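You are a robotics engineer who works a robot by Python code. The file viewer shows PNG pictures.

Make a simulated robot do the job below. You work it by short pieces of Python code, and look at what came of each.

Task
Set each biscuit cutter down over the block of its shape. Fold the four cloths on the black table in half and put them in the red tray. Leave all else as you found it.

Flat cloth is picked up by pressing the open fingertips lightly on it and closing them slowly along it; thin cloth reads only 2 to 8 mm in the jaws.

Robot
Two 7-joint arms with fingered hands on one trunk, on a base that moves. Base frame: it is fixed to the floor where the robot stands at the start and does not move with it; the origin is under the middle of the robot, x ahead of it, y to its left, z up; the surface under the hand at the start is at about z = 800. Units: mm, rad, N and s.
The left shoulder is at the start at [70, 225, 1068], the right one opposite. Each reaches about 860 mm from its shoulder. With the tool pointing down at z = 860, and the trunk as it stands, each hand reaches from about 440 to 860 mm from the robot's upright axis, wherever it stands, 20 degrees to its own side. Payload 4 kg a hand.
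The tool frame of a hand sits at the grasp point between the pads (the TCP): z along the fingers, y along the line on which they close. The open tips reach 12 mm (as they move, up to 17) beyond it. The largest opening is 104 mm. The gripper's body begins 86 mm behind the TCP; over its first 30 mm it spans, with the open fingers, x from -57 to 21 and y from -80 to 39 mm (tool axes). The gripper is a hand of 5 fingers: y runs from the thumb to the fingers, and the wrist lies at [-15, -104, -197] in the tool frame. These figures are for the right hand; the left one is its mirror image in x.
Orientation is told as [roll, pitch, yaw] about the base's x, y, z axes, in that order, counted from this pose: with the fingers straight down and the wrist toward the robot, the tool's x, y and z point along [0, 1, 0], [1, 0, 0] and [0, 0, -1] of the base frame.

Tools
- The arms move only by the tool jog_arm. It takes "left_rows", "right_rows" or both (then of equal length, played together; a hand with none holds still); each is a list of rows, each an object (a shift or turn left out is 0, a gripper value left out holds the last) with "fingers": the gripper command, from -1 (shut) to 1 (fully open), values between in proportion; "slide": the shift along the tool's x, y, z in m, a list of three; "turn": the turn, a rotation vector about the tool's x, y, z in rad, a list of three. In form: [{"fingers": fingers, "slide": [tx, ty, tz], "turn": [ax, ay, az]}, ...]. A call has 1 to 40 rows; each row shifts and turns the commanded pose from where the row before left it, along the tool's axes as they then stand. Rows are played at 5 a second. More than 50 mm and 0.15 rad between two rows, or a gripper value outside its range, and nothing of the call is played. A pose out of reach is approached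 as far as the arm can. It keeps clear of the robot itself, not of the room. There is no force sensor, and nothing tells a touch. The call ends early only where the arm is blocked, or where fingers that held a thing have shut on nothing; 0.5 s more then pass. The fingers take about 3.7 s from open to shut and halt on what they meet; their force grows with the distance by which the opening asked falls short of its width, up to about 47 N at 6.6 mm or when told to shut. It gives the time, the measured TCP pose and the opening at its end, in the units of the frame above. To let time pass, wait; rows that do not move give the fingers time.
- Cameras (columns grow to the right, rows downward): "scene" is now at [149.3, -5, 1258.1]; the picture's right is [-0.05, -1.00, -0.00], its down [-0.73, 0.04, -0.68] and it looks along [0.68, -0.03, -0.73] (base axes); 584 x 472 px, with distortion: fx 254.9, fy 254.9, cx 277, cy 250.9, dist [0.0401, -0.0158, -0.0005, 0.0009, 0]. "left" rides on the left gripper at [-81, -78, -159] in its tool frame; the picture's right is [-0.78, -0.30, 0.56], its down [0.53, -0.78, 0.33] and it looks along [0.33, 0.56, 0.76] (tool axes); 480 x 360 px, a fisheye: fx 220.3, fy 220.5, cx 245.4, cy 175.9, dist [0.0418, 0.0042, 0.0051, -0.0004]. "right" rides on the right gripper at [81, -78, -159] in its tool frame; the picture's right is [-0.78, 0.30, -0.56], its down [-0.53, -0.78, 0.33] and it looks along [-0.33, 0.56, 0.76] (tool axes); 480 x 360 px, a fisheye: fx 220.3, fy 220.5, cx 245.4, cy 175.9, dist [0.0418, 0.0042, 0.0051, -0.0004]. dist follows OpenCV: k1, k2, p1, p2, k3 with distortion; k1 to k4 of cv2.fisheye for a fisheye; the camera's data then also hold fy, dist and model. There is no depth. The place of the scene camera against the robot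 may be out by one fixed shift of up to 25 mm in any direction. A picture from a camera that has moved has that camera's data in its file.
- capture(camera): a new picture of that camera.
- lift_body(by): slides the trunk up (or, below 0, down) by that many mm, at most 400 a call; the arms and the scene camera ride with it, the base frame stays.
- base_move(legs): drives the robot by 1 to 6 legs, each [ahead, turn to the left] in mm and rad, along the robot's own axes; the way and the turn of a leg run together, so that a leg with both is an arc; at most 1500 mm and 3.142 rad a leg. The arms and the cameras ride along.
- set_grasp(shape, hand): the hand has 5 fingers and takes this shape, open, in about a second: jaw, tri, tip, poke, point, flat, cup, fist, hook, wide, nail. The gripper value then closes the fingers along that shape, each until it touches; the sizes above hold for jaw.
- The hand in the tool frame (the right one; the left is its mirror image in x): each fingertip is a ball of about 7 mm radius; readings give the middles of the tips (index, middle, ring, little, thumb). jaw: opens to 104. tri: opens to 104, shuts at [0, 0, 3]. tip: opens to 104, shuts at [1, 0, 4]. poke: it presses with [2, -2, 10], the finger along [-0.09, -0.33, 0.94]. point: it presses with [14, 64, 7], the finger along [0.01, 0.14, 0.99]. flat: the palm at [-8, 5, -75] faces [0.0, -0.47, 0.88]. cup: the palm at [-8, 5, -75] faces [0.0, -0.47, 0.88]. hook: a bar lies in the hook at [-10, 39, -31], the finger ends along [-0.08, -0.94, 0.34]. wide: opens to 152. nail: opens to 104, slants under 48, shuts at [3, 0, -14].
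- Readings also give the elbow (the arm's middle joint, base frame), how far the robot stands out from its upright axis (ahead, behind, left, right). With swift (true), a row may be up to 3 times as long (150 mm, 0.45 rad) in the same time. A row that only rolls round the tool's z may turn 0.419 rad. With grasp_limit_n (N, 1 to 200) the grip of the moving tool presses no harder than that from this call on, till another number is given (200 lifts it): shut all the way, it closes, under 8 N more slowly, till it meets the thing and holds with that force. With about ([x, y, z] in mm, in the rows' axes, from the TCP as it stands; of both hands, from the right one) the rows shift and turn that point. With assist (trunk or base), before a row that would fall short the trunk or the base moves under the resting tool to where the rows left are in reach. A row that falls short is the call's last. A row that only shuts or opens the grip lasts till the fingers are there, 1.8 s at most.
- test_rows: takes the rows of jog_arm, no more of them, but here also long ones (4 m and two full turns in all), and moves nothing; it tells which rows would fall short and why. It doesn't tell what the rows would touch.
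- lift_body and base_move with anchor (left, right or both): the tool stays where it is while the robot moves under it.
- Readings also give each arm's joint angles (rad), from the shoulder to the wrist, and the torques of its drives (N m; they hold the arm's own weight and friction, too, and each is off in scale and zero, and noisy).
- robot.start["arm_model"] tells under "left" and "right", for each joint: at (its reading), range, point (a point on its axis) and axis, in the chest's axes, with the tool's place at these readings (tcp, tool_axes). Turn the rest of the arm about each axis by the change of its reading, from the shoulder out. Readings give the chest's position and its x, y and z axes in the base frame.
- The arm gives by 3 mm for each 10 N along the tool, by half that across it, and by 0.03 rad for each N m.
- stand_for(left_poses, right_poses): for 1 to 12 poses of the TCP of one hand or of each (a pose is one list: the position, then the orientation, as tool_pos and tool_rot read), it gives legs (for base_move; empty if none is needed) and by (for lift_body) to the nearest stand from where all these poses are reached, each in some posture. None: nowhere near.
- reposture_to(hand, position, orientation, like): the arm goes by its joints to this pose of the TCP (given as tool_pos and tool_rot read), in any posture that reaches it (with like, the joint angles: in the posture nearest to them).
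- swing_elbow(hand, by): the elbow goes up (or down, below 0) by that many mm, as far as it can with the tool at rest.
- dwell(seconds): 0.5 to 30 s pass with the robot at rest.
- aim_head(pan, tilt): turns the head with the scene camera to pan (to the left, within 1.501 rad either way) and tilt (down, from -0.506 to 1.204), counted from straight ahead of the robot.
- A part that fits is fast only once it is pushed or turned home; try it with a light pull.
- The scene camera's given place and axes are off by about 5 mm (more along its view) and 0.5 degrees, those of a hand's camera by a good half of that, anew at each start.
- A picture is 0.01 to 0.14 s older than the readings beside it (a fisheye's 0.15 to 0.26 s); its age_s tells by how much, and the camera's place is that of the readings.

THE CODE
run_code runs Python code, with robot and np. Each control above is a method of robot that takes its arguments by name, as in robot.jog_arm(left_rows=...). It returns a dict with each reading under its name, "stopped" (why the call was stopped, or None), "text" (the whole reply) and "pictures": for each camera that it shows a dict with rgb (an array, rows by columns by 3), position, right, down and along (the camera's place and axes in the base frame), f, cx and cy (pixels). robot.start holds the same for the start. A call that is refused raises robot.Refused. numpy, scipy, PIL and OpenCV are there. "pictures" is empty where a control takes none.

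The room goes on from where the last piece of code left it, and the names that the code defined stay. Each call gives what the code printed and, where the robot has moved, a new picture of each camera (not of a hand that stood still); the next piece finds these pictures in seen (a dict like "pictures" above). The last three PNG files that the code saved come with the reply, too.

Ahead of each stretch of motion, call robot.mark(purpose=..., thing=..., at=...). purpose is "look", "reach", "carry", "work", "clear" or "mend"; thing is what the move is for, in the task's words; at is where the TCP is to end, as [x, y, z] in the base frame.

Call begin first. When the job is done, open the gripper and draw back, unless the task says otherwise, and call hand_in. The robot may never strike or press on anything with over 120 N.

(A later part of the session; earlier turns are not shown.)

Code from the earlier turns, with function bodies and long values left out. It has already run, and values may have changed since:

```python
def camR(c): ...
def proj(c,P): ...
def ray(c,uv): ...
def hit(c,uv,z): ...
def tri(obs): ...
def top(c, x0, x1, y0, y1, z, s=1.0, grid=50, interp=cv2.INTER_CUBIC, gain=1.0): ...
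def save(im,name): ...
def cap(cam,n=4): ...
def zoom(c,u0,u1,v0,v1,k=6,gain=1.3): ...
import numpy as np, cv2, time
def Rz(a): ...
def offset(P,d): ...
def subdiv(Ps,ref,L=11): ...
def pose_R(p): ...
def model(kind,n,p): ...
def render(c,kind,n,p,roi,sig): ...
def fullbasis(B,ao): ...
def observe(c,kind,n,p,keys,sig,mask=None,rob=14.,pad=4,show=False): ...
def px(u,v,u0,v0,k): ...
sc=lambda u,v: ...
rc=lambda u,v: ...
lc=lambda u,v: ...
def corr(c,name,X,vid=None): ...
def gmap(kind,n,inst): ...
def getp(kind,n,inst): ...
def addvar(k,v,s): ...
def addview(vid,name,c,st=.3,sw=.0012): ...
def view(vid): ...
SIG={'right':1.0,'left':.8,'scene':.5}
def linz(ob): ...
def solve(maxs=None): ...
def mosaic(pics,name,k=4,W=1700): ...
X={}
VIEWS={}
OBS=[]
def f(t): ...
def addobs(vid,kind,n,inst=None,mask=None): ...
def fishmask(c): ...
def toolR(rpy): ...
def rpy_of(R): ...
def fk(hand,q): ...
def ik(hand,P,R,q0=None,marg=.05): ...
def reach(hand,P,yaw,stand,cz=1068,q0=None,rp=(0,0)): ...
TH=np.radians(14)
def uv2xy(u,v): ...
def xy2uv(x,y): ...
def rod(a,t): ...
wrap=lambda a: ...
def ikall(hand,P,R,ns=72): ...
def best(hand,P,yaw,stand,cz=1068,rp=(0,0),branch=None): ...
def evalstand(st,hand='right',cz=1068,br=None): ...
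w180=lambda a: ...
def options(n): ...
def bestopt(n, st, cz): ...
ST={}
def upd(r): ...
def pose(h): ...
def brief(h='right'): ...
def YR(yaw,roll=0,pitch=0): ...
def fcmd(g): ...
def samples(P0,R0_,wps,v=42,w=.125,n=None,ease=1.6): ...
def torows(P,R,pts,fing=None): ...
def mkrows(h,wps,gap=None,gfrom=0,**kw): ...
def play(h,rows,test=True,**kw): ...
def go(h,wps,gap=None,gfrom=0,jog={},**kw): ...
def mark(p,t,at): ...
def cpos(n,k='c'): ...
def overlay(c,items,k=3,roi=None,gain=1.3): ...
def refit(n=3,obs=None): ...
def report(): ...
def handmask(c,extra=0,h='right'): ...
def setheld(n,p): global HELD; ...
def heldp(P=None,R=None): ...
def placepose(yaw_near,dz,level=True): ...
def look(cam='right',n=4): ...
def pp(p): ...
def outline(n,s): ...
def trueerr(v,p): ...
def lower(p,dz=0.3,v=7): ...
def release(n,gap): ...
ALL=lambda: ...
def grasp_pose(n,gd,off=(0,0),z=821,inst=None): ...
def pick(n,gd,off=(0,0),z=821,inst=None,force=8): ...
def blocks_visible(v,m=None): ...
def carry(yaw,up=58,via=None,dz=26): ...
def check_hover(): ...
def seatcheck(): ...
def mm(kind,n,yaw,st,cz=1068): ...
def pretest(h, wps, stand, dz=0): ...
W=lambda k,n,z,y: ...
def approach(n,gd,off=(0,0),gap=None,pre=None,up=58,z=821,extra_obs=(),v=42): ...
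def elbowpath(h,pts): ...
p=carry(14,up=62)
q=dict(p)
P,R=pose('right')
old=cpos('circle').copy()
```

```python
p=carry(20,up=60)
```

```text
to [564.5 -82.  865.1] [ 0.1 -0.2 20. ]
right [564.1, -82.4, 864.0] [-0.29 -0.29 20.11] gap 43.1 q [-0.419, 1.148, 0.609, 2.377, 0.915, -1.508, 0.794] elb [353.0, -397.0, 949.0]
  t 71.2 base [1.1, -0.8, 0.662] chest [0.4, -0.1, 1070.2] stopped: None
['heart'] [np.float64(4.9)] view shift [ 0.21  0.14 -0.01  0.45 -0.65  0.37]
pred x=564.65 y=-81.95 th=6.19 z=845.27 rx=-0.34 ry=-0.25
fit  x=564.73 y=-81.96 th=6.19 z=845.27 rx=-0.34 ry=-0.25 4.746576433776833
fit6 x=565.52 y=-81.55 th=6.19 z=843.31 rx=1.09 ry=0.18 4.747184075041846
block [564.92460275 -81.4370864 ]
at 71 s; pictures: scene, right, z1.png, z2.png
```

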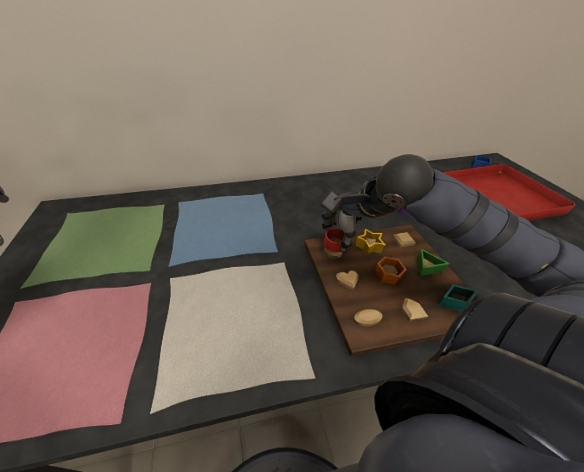

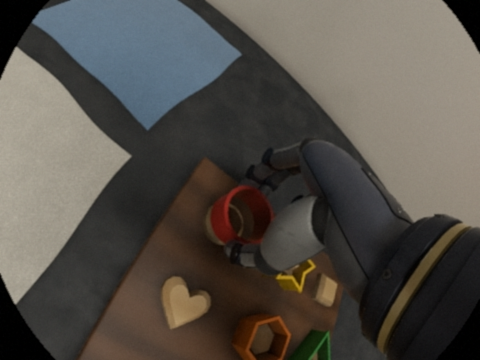

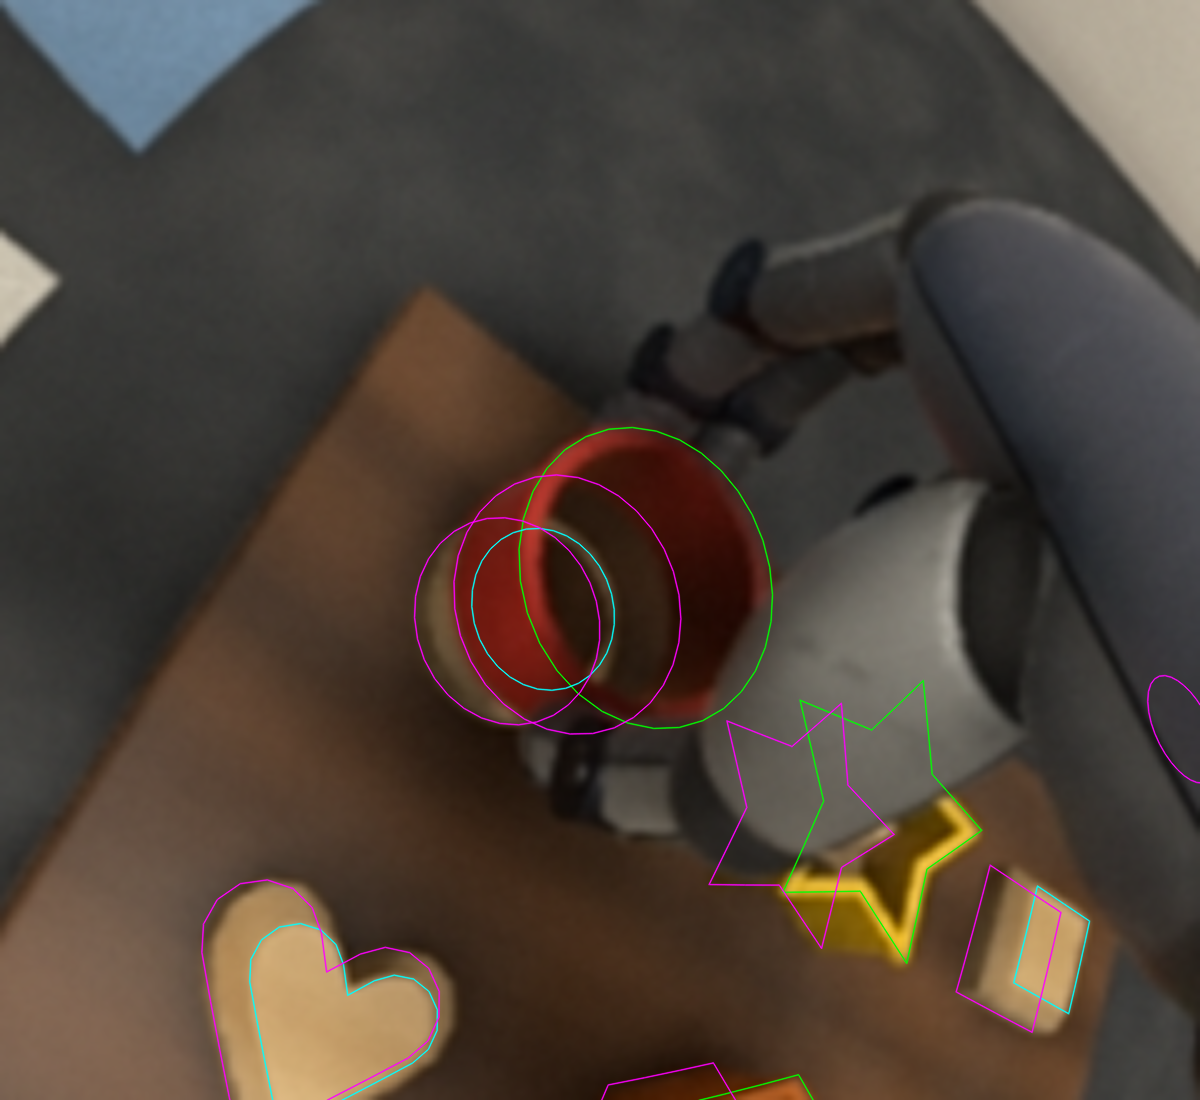

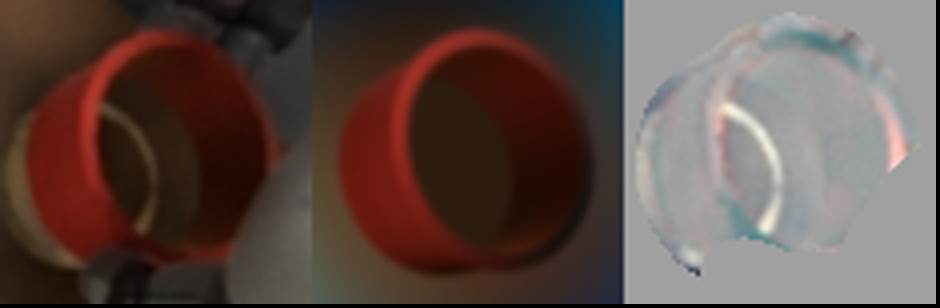

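```python
lower(p); v=seatcheck()
def mmq(kind,n,yaw,st,cz):
    z=821 if kind=='c' else 840
    v=[best('right',[*cpos(n,kind),zz],yaw,st,cz,branch=-1) for zz in (z,z+45)]
    return min(min(a[0] for a in v),(638-max(a[2] for a in v))/60)
res=[]
for u in (-40,0,30):
 for vv in range(-560,-380,30):
  for h in range(25,60,5):
   for cz in (1068,1140):
    st=(*uv2xy(u,vv),h)
    sc_=[min(mmq('c','oval',11,st,cz),mmq('b','oval',14,st,cz)),min(mmq('c','square',-28.7,st,cz),mmq('b','square',14,st,cz)),
         min(mmq('c','house',93,st,cz),mmq('b','house',104,st,cz)),min(mmq('c','house',3,st,cz),mmq('b','house',14,st,cz)),
         min(mmq('c','heart',46,st,cz),mmq('b','heart',-36,st,cz)),min(mmq('c','heart',146,st,cz),mmq('b','heart',64,st,cz))]
    res.append((min(sc_[0],sc_[1],max(sc_[2:4]),max(sc_[4:6])),u,vv,h,cz,*sc_))
res.sort(reverse=True); print(np.round(np.array(res[:20]),2))
```

```text
shift [  0.2    0.53 -24.62] turn 0.0
right [564.5, -81.6, 840.3] [ 0.17 -0.52 20.23] gap 43.3 q [-0.449, 1.105, 0.564, 2.368, 0.846, -1.45, 0.782] elb [342.0, -398.0, 938.0]
  t 72.7 base [1.1, -0.8, 0.662] chest [0.0, 0.1, 1070.2] stopped: None
pred x=565.07 y=-80.99 th=6.30 z=821.58 rx=0.17 ry=-0.30
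fit  x=564.77 y=-81.03 th=6.30 z=821.58 rx=0.17 ry=-0.30 5.016808489648398 block [564.92460275 -81.4370864 ]
[[   0.28    0.   -530.     50.   1140.      0.33    0.42    0.28   -1.      0.25    0.54]
 [   0.27    0.   -500.     45.   1140.      0.31    0.3     0.27   -1.      0.23    0.5 ]
 [   0.25    0.   -530.     45.   1140.      0.27    0.42    0.25   -1.      0.16    0.51]
 [   0.24    0.   -530.     50.   1068.      0.35    0.4     0.24   -1.      0.17    0.43]
 [   0.23   30.   -530.     50.   1140.      0.28    0.35    0.23   -1.      0.2     0.54]
 [   0.22    0.   -500.     45.   1068.      0.33    0.4     0.22   -1.      0.22    0.42]
 [   0.22    0.   -530.     45.   1068.      0.27    0.48    0.22   -1.      0.14    0.43]
 [   0.22    0.   -560.     55.   1140.      0.36    0.43    0.22   -1.      0.26    0.55]
 [   0.22    0.   -530.     55.   1140.      0.39    0.35    0.22   -1.      0.24    0.54]
 [   0.21   30.   -500.     40.   1068.      0.21    0.4     0.24   -1.      0.12    0.42]
 [   0.21   30.   -500.     45.   1140.      0.26    0.34    0.21   -1.      0.19    0.52]
 [   0.21    0.   -500.     40.   1068.      0.27    0.3     0.21   -1.      0.14    0.4 ]
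 [   0.2     0.   -500.     50.   1140.      0.37    0.34    0.2    -1.      0.23    0.5 ]
 [   0.2    30.   -530.     45.   1140.      0.22    0.43    0.2    -1.      0.14    0.56]
 [   0.2     0.   -530.     40.   1140.      0.2     0.25    0.24   -1.      0.05    0.48]
 [   0.2     0.   -530.     40.   1068.      0.2     0.41    0.2    -1.      0.05    0.43]
 [   0.2    30.   -500.     40.   1140.      0.2     0.42    0.27   -1.      0.12    0.53]
 [   0.2   -40.   -530.     55.   1068.      0.48    0.21    0.2    -1.      0.25    0.4 ]
 [   0.2    30.   -470.     40.   1140.      0.24    0.34    0.2    -1.      0.18    0.5 ]
 [   0.2     0.   -530.     55.   1068.      0.41    0.33    0.2    -1.      0.15    0.41]]
at 73 s; pictures: scene, right, z1.png
```

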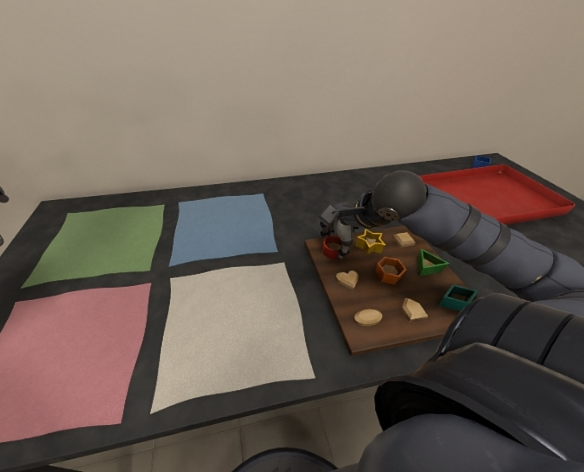

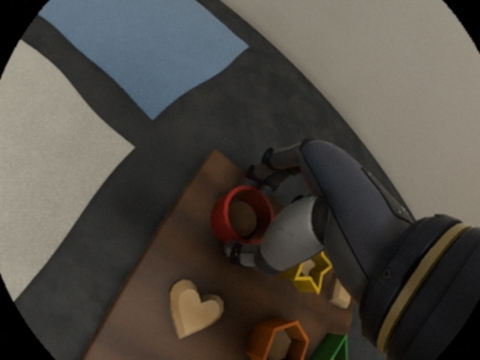

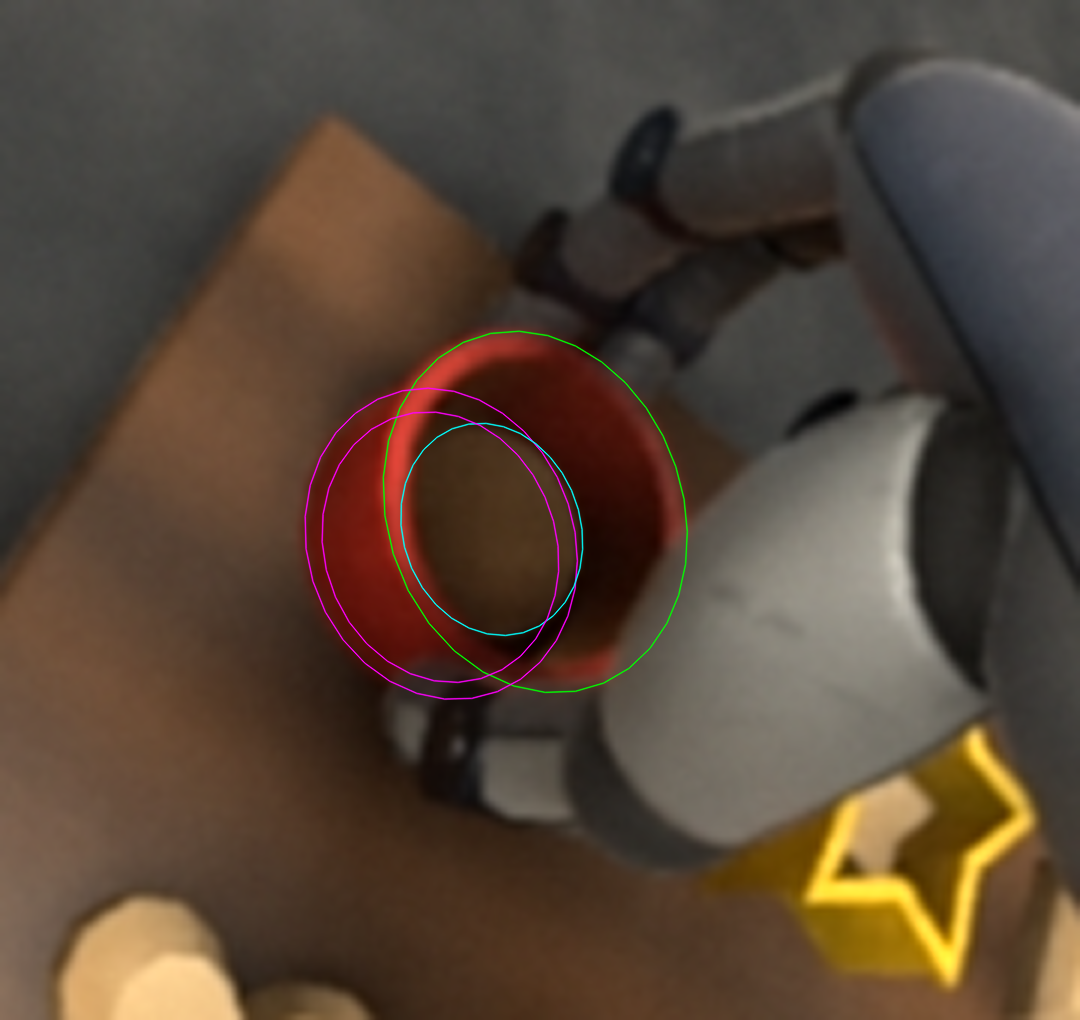

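```python
release('circle',66)
r=upd(robot.lift_body(by=60)); brief('both')
def topuv(c,u0,u1,v0,v1,z,s,grid=0,gain=1.2):
    d=dict(c); M=Rz(-TH)
    for k in ('position','right','down','along'): d[k]=M@np.array(c[k])
    return top(d,u0,u1,v0,v1,z,s,grid=grid,gain=gain)
ids=[k for k in VIEWS if k[0] in 'rl']
ims=[]
for k in ids:
    c=view(k); 
    if (c['along']@(Rz(TH)@[1,0,0]))<0.3 or k in('r0',): ims.append(cv2.putText(topuv(c,-1500,500,-1500,1500,0,.18,grid=500),k,(200,30),0,.8,(0,255,0),2))
print(len(ims)); ims=ims[::max(1,len(ims)//9)][:9]
while len(ims)%3: ims.append(ims[0]*0)
save(np.vstack([np.hstack(ims[i:i+3]) for i in range(0,len(ims),3)]),'z1')
```

```text
gap 64.7 [[9.5, 39.6, 3.7], [-8.1, 39.8, 3.6], [-24.4, -5.8, -58.2], [-37.1, -8.6, -63.5], [-0.4, -41.7, 2.7]] None
left [413.6, 449.0, 1080.5] [ 0.    0.   37.99] gap 103.6 q [1.573, 0.483, -1.112, 1.642, 1.014, -1.714, 0.986] elb [69.0, 514.0, 1140.0]
right [564.5, -81.4, 899.2] [ 0.17 -0.29 20.23] gap 64.7 q [-0.464, 1.115, 0.567, 2.368, 0.846, -1.436, 0.792] elb [343.0, -400.0, 1002.0]
  t 75.5 base [1.1, -0.8, 0.662] chest [0.3, 0.1, 1130.7] stopped: None
4
at 75 s; pictures: scene, right, left, z1.png
```

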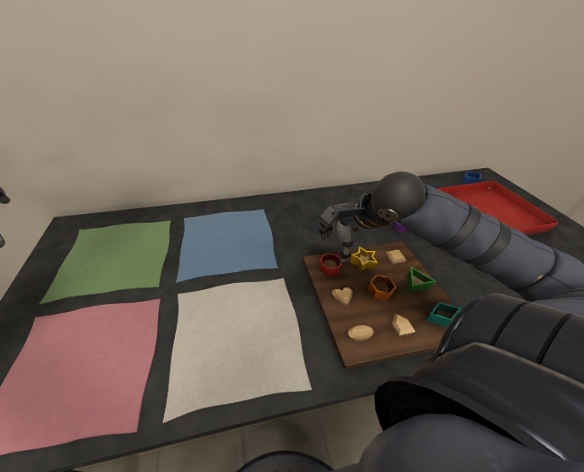

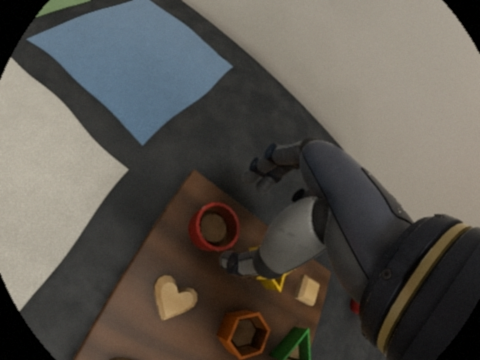

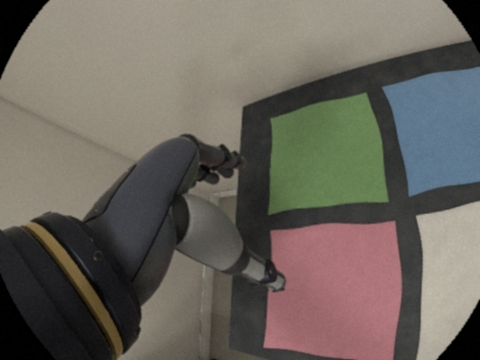

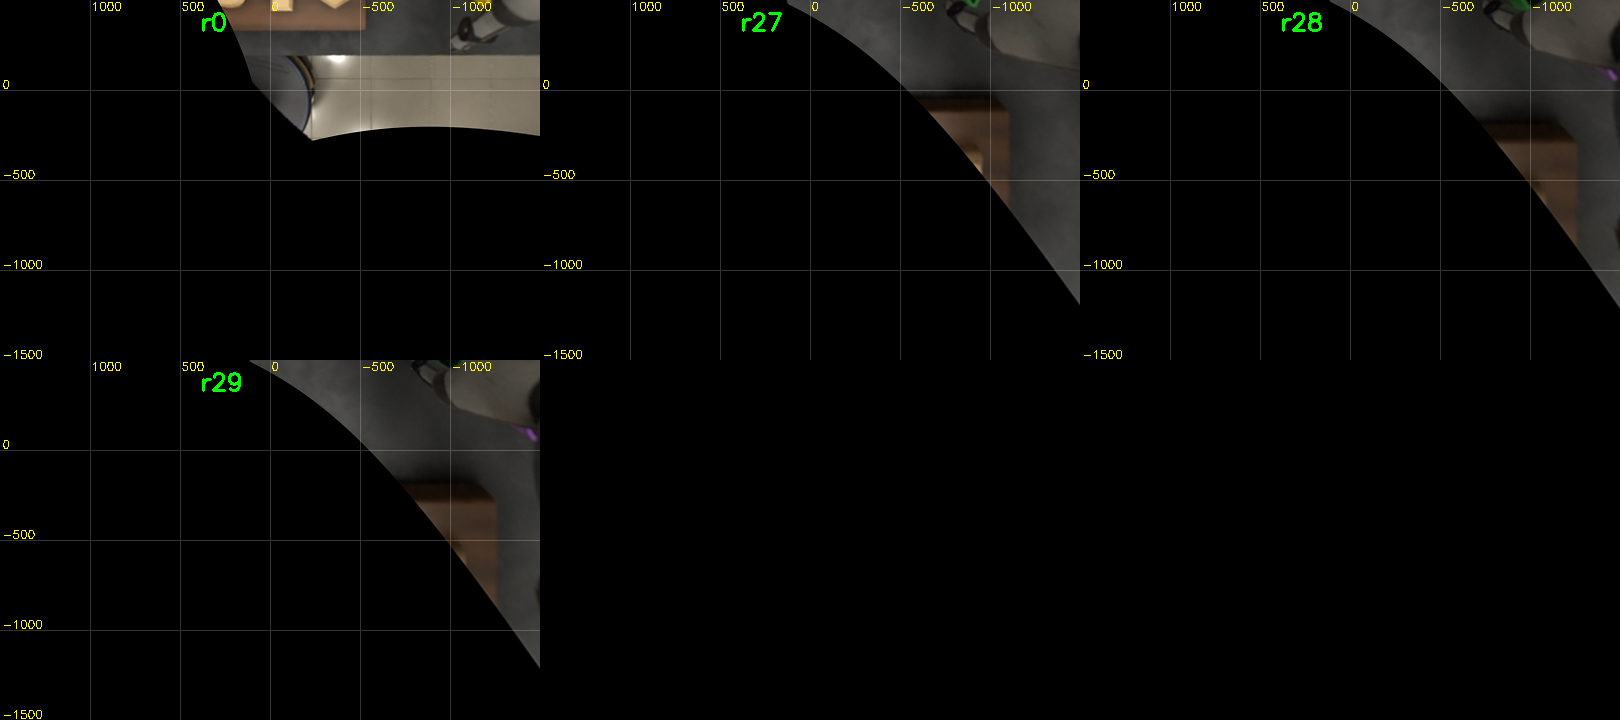

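```python
vs=look('scene'); vl=look('left'); CL_views2=(vs,vl)
mark('look','free floor for the drive to the far biscuit cutters',pose('right')[0])
r=upd(robot.aim_head(pan=1.5,tilt=0.6))
vs=look('scene'); save(topuv(view(vs),-2000,1000,-1000,2000,0,.35,grid=500),'z1')
```

```text
at 78 s; pictures: scene, z1.png
```

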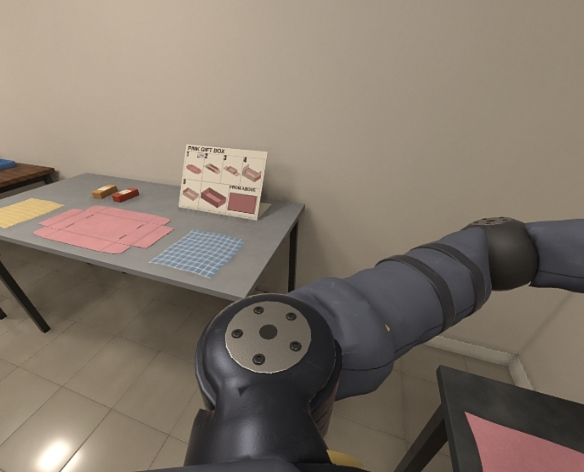

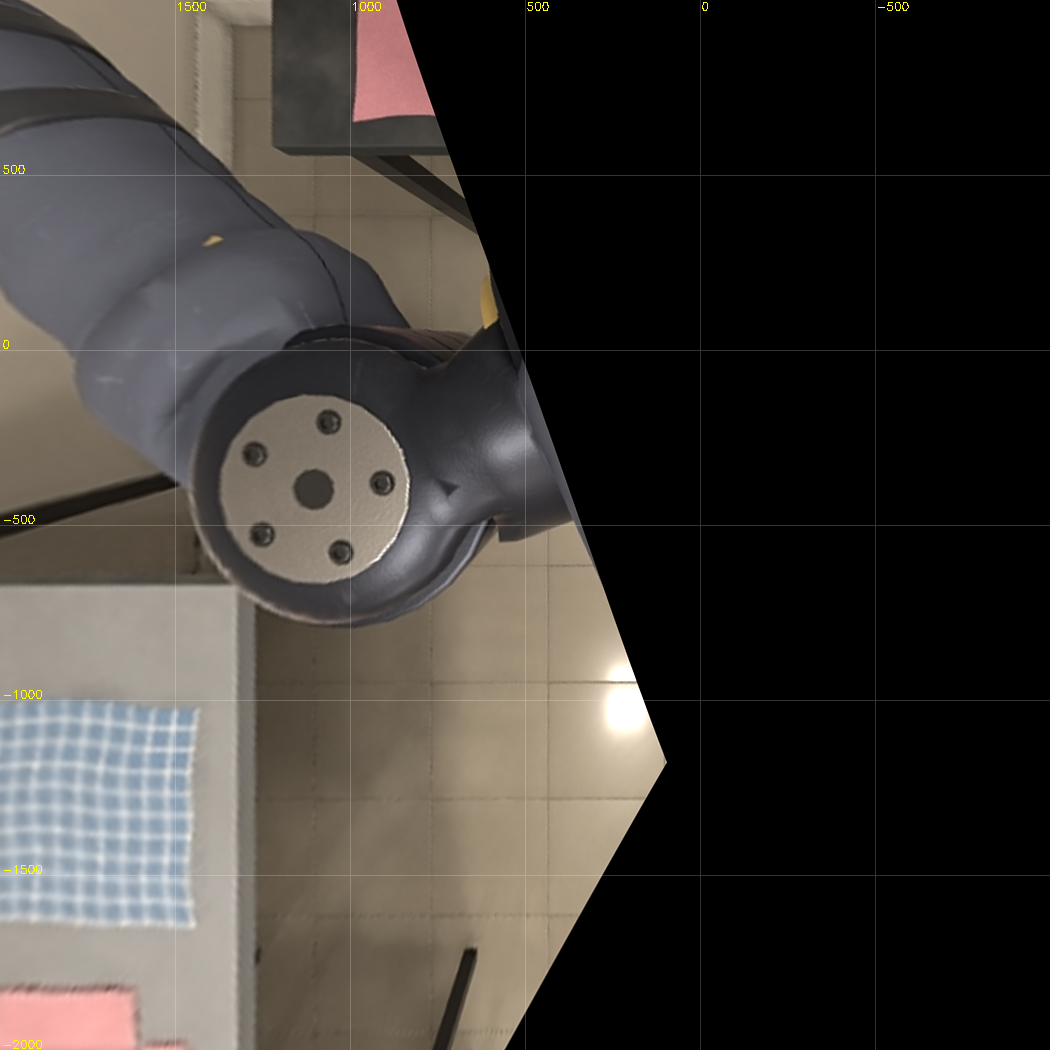

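```python
vs_left=vs
mark('reach','oval biscuit cutter',[*cpos('oval'),821])
h=ST['robot x, y, heading'][2]
r=upd(robot.base_move(legs=[[0,float(np.radians(104)-h)]])); brief('both')
vs=look('scene'); vs_back=vs; save(topuv(view(vs),-2500,500,-1800,1500,0,.35,grid=500),'z1')
```

```text
left [-245.3, 558.7, 1081.6] [  0.     0.   104.39] gap 103.6 q [1.574, 0.482, -1.11, 1.641, 1.014, -1.716, 0.986] elb [-443.0, 269.0, 1140.0]
right [300.8, 484.4, 899.4] [ 0.23 -0.29 86.57] gap 64.7 q [-0.464, 1.115, 0.567, 2.368, 0.848, -1.44, 0.794] elb [504.0, 154.0, 1002.0]
  t 81.2 base [-0.1, -3.2, 1.819] chest [0.6, 0.2, 1130.6] stopped: None
at 81 s; pictures: scene, right, left, z1.png
```

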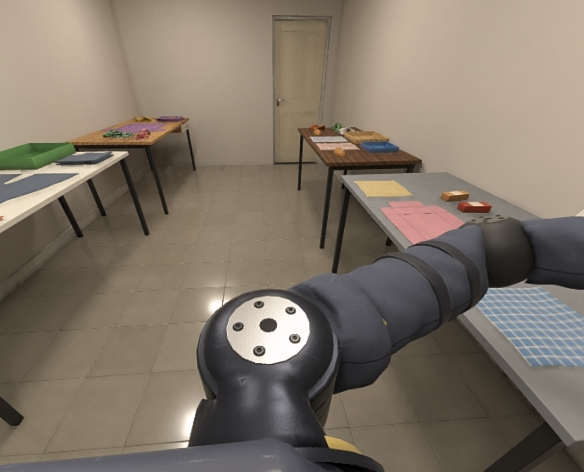

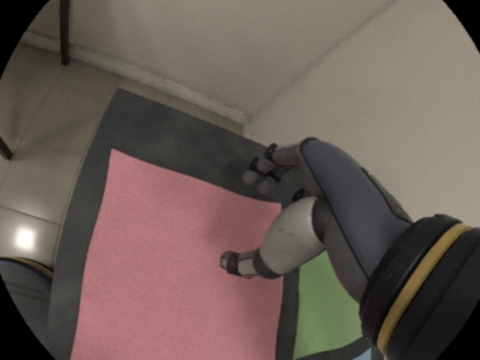

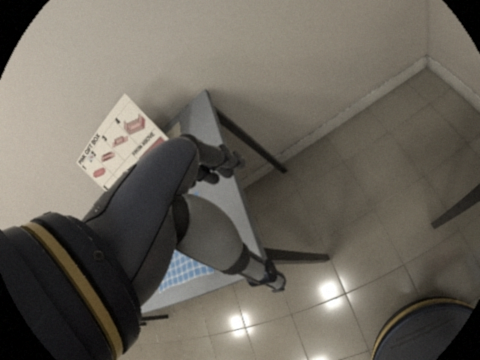

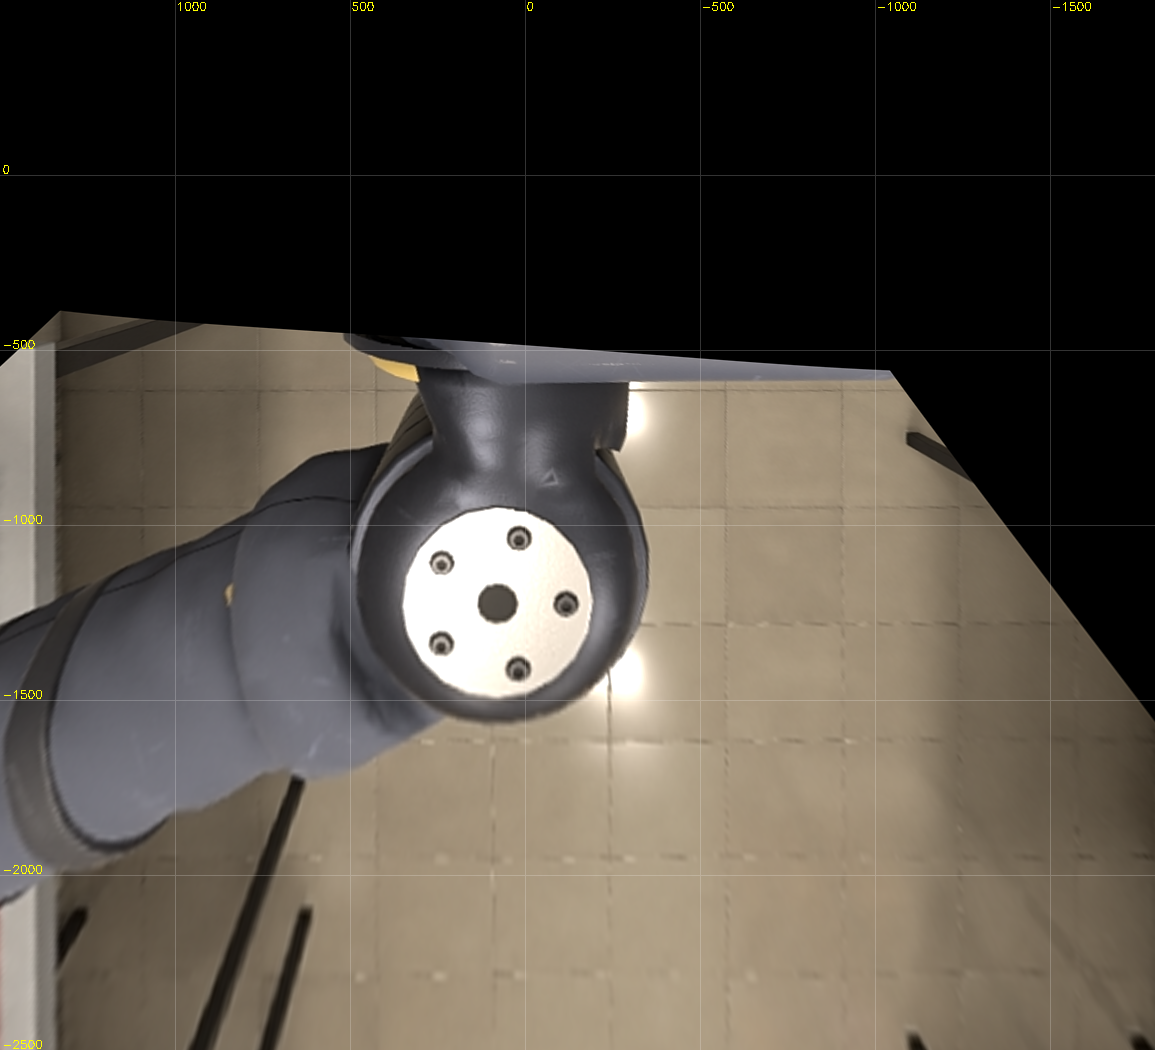

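```python
h=ST['robot x, y, heading'][2]
r=upd(robot.base_move(legs=[[-520,0],[0,float(np.radians(48)-h)]])); brief('both')
r=upd(robot.aim_head(pan=-0.5,tilt=0.85))
print(xy2uv(*ST['chest position'][:2]))
v=look(); vs=look('scene')
save(overlay(view(v),ALL(),3),'z1'); save(overlay(view(vs),ALL(),3),'z2')
```

```text
left [449.2, 4.4, 1081.3] [ 0.    0.   49.22] gap 103.6 q [1.573, 0.482, -1.11, 1.642, 1.014, -1.717, 0.986] elb [100.0, 1.0, 1140.0]
right [700.6, -486.0, 899.6] [ 0.23 -0.4  31.4 ] gap 64.7 q [-0.463, 1.115, 0.565, 2.368, 0.846, -1.438, 0.794] elb [546.0, -842.0, 1002.0]
  t 86.9 base [134.3, -519.7, 0.862] chest [131.5, -516.2, 1130.6] stopped: None
[   3.00515503 -533.16427022]
at 89 s; pictures: scene, right, left, z1.png, z2.png
```

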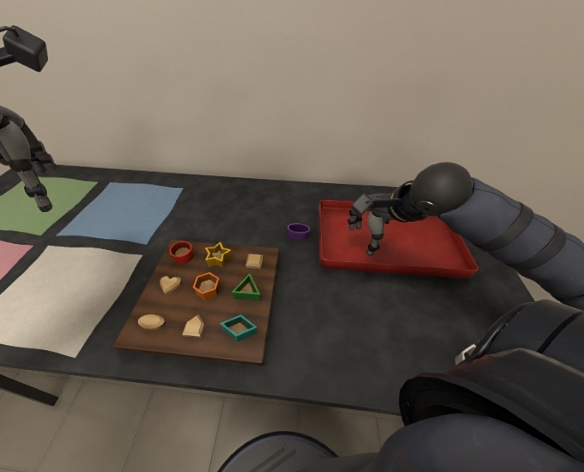

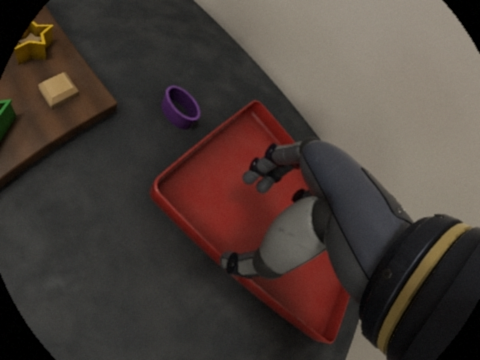

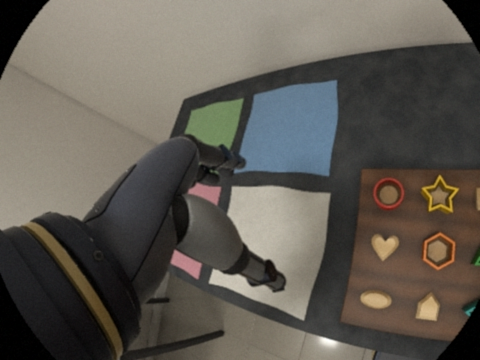

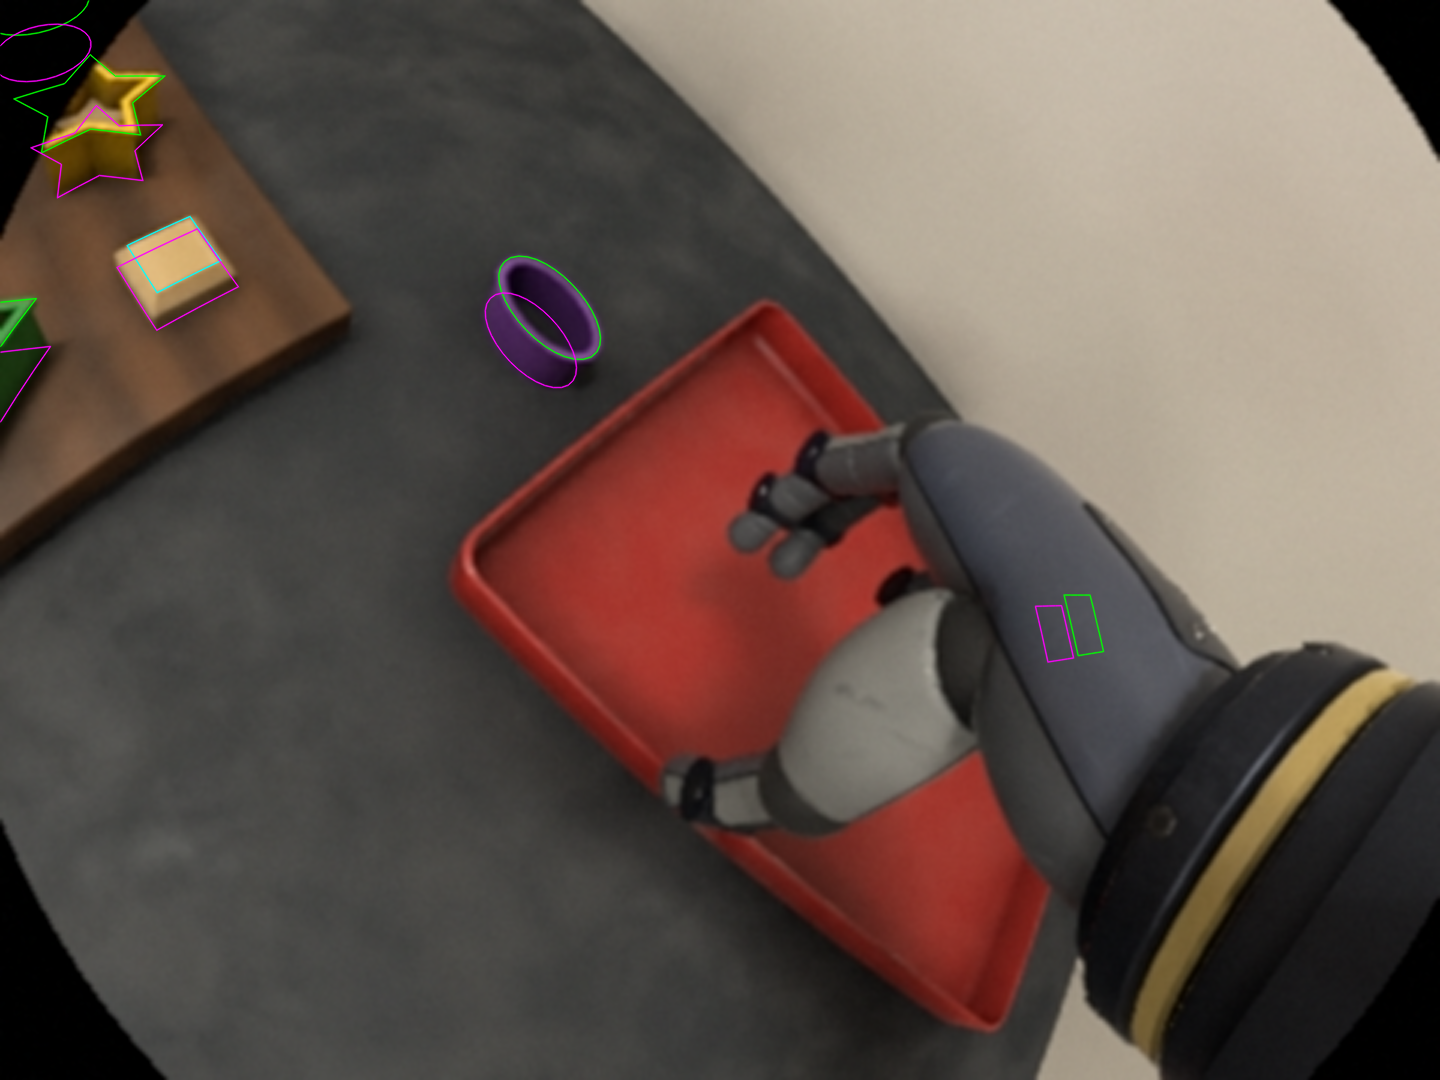

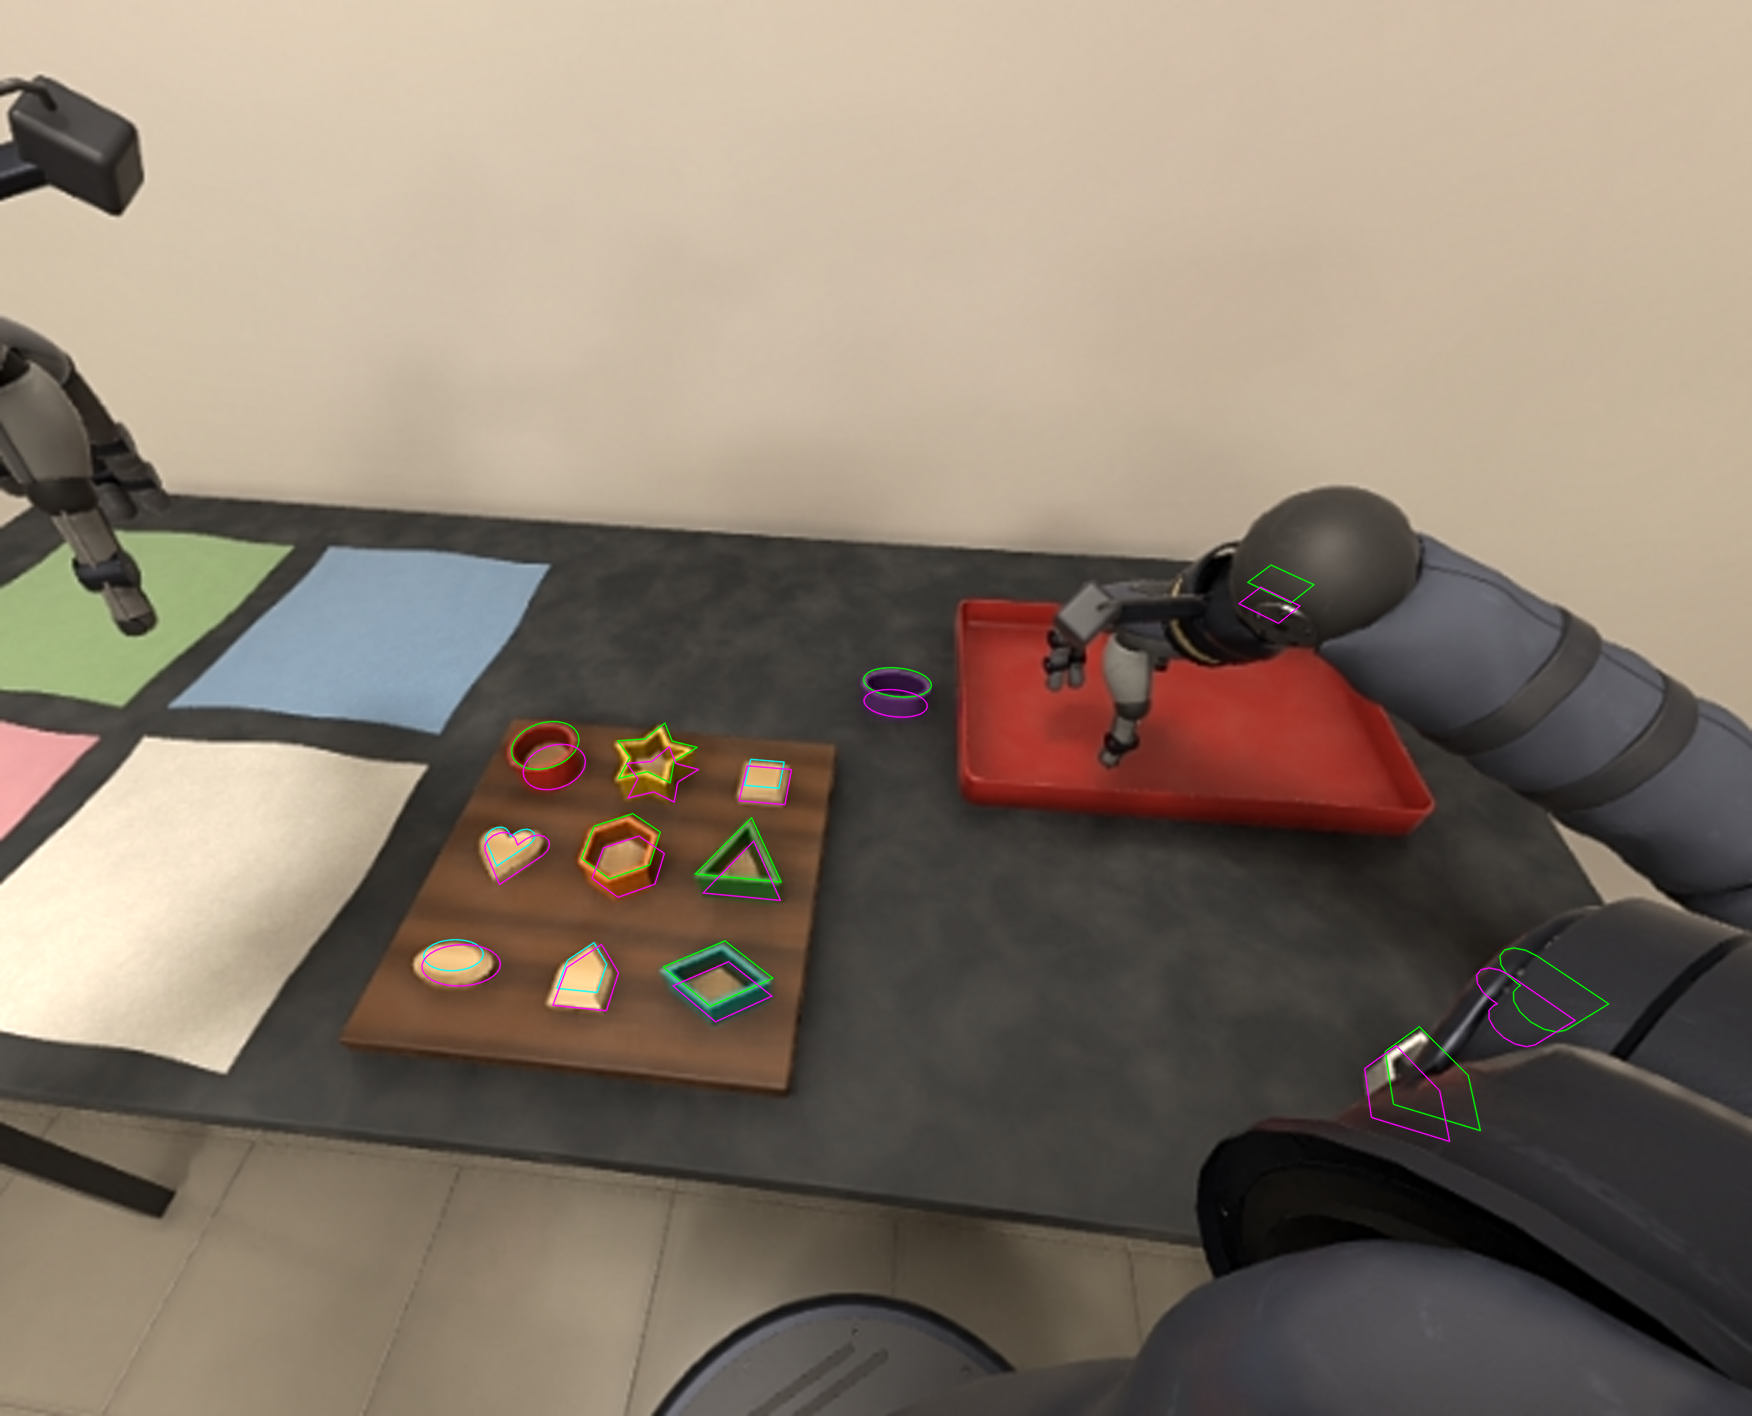

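```python
obs=[addobs(v,'b','square'),addobs(v,'c','oval')]+[addobs(vs,'b',b) for b in ('square','heart','oval','house')]+[addobs(vs,'c','oval')]; refit(3,obs); TRAYV=(v,vs)
def chestpose(P,R):
    cp=np.array(ST['chest position']); A=np.array(ST['chest axes']); return A@(np.array(P,float)-cp),A@R
def tobase(p): return np.array(ST['chest axes']).T@p+np.array(ST['chest position'])
G,RG=grasp_pose('oval',0,(0,1)); Hh=G+[0,0,85]
Q,M,El,D=ikall('right',*chestpose(Hh,RG))
ok=(Q[:,5]<0)&(Q[:,1]<1.4)&(Q[:,2]<0)&(M>.3)
for q,m_,e in zip(Q[ok],M[ok],El[ok]): print(np.round(q,2),round(m_,2),np.round(tobase(e)))
i=np.where(ok,-abs(El[:,2]+10),-1e9).argmax(); qt=Q[i]; q0=np.array(ST['right_joint angles'])
for t in np.linspace(0,1,7):
    p_,R_,pts,_=fk('right',q0+(qt-q0)*t); print(np.round(tobase(p_)),np.round(tobase(pts[3])))
```

```text
[ 1.99  1.02 -2.19  1.92  1.01 -1.27  1.69] 0.38 [ 669. -655. 1196.]
[ 1.87  1.05 -2.04  1.92  0.98 -1.33  1.65] 0.53 [ 672. -660. 1175.]
[ 1.74  1.08 -1.87  1.92  0.94 -1.39  1.61] 0.59 [ 673. -665. 1154.]
[ 1.59  1.09 -1.68  1.92  0.9  -1.45  1.56] 0.56 [ 674. -667. 1132.]
[ 1.44  1.09 -1.5   1.92  0.86 -1.51  1.52] 0.5 [ 673. -669. 1110.]
[ 1.29  1.08 -1.31  1.92  0.81 -1.56  1.47] 0.45 [ 671. -669. 1089.]
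[ 1.16  1.06 -1.14  1.92  0.76 -1.61  1.41] 0.39 [ 667. -667. 1067.]
[ 1.04  1.02 -0.98  1.92  0.71 -1.66  1.36] 0.35 [ 663. -664. 1046.]
[ 701. -486.  899.] [ 546. -842. 1002.]
[ 692. -436.  884.] [ 572. -806.  987.]
[ 685. -389.  877.] [ 600. -769.  987.]
[ 683. -351.  876.] [ 626. -733. 1001.]
[ 692. -326.  879.] [ 648. -702. 1028.]
[ 716. -316.  888.] [ 664. -680. 1066.]
[ 757. -323.  906.] [ 673. -669. 1110.]
at 89 s; pictures: none, as the robot has not moved
```

```python
def repost(h,P,R,q):
    r=upd(robot.reposture_to(hand=h,position=[float(a) for a in P],orientation=[float(a) for a in rpy_of(R)],like=[float(a) for a in q])); brief(h)
mark('reach','oval biscuit cutter',G)
repost('right',G+[0,0,75],RG,qt)
v=look(); old=cpos('oval').copy(); obs=[addobs(v,'c','oval'),addobs(v,'b','square')]; refit(3,obs); print(old,cpos('oval'),np.degrees(X['c_oval.th']),[o['rms'] for o in obs])
save(overlay(view(v),ALL(),3),'z1')
```

```text
right [757.0, -323.1, 896.1] [ 0.    0.   11.12] gap 64.7 q [1.463, 1.091, -1.555, 1.916, 0.85, -1.477, 1.545] elb [673.0, -668.0, 1113.0]
  t 93.2 base [134.3, -519.7, 0.862] chest [131.9, -516.6, 1131.3] stopped: None
[ 756.17901357 -323.72309937] [ 756.66024369 -324.18160439] 11.092287911793797 [np.float64(5.366003785019186), np.float64(5.312316106100201)]
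at 93 s; pictures: scene, right, z1.png
```

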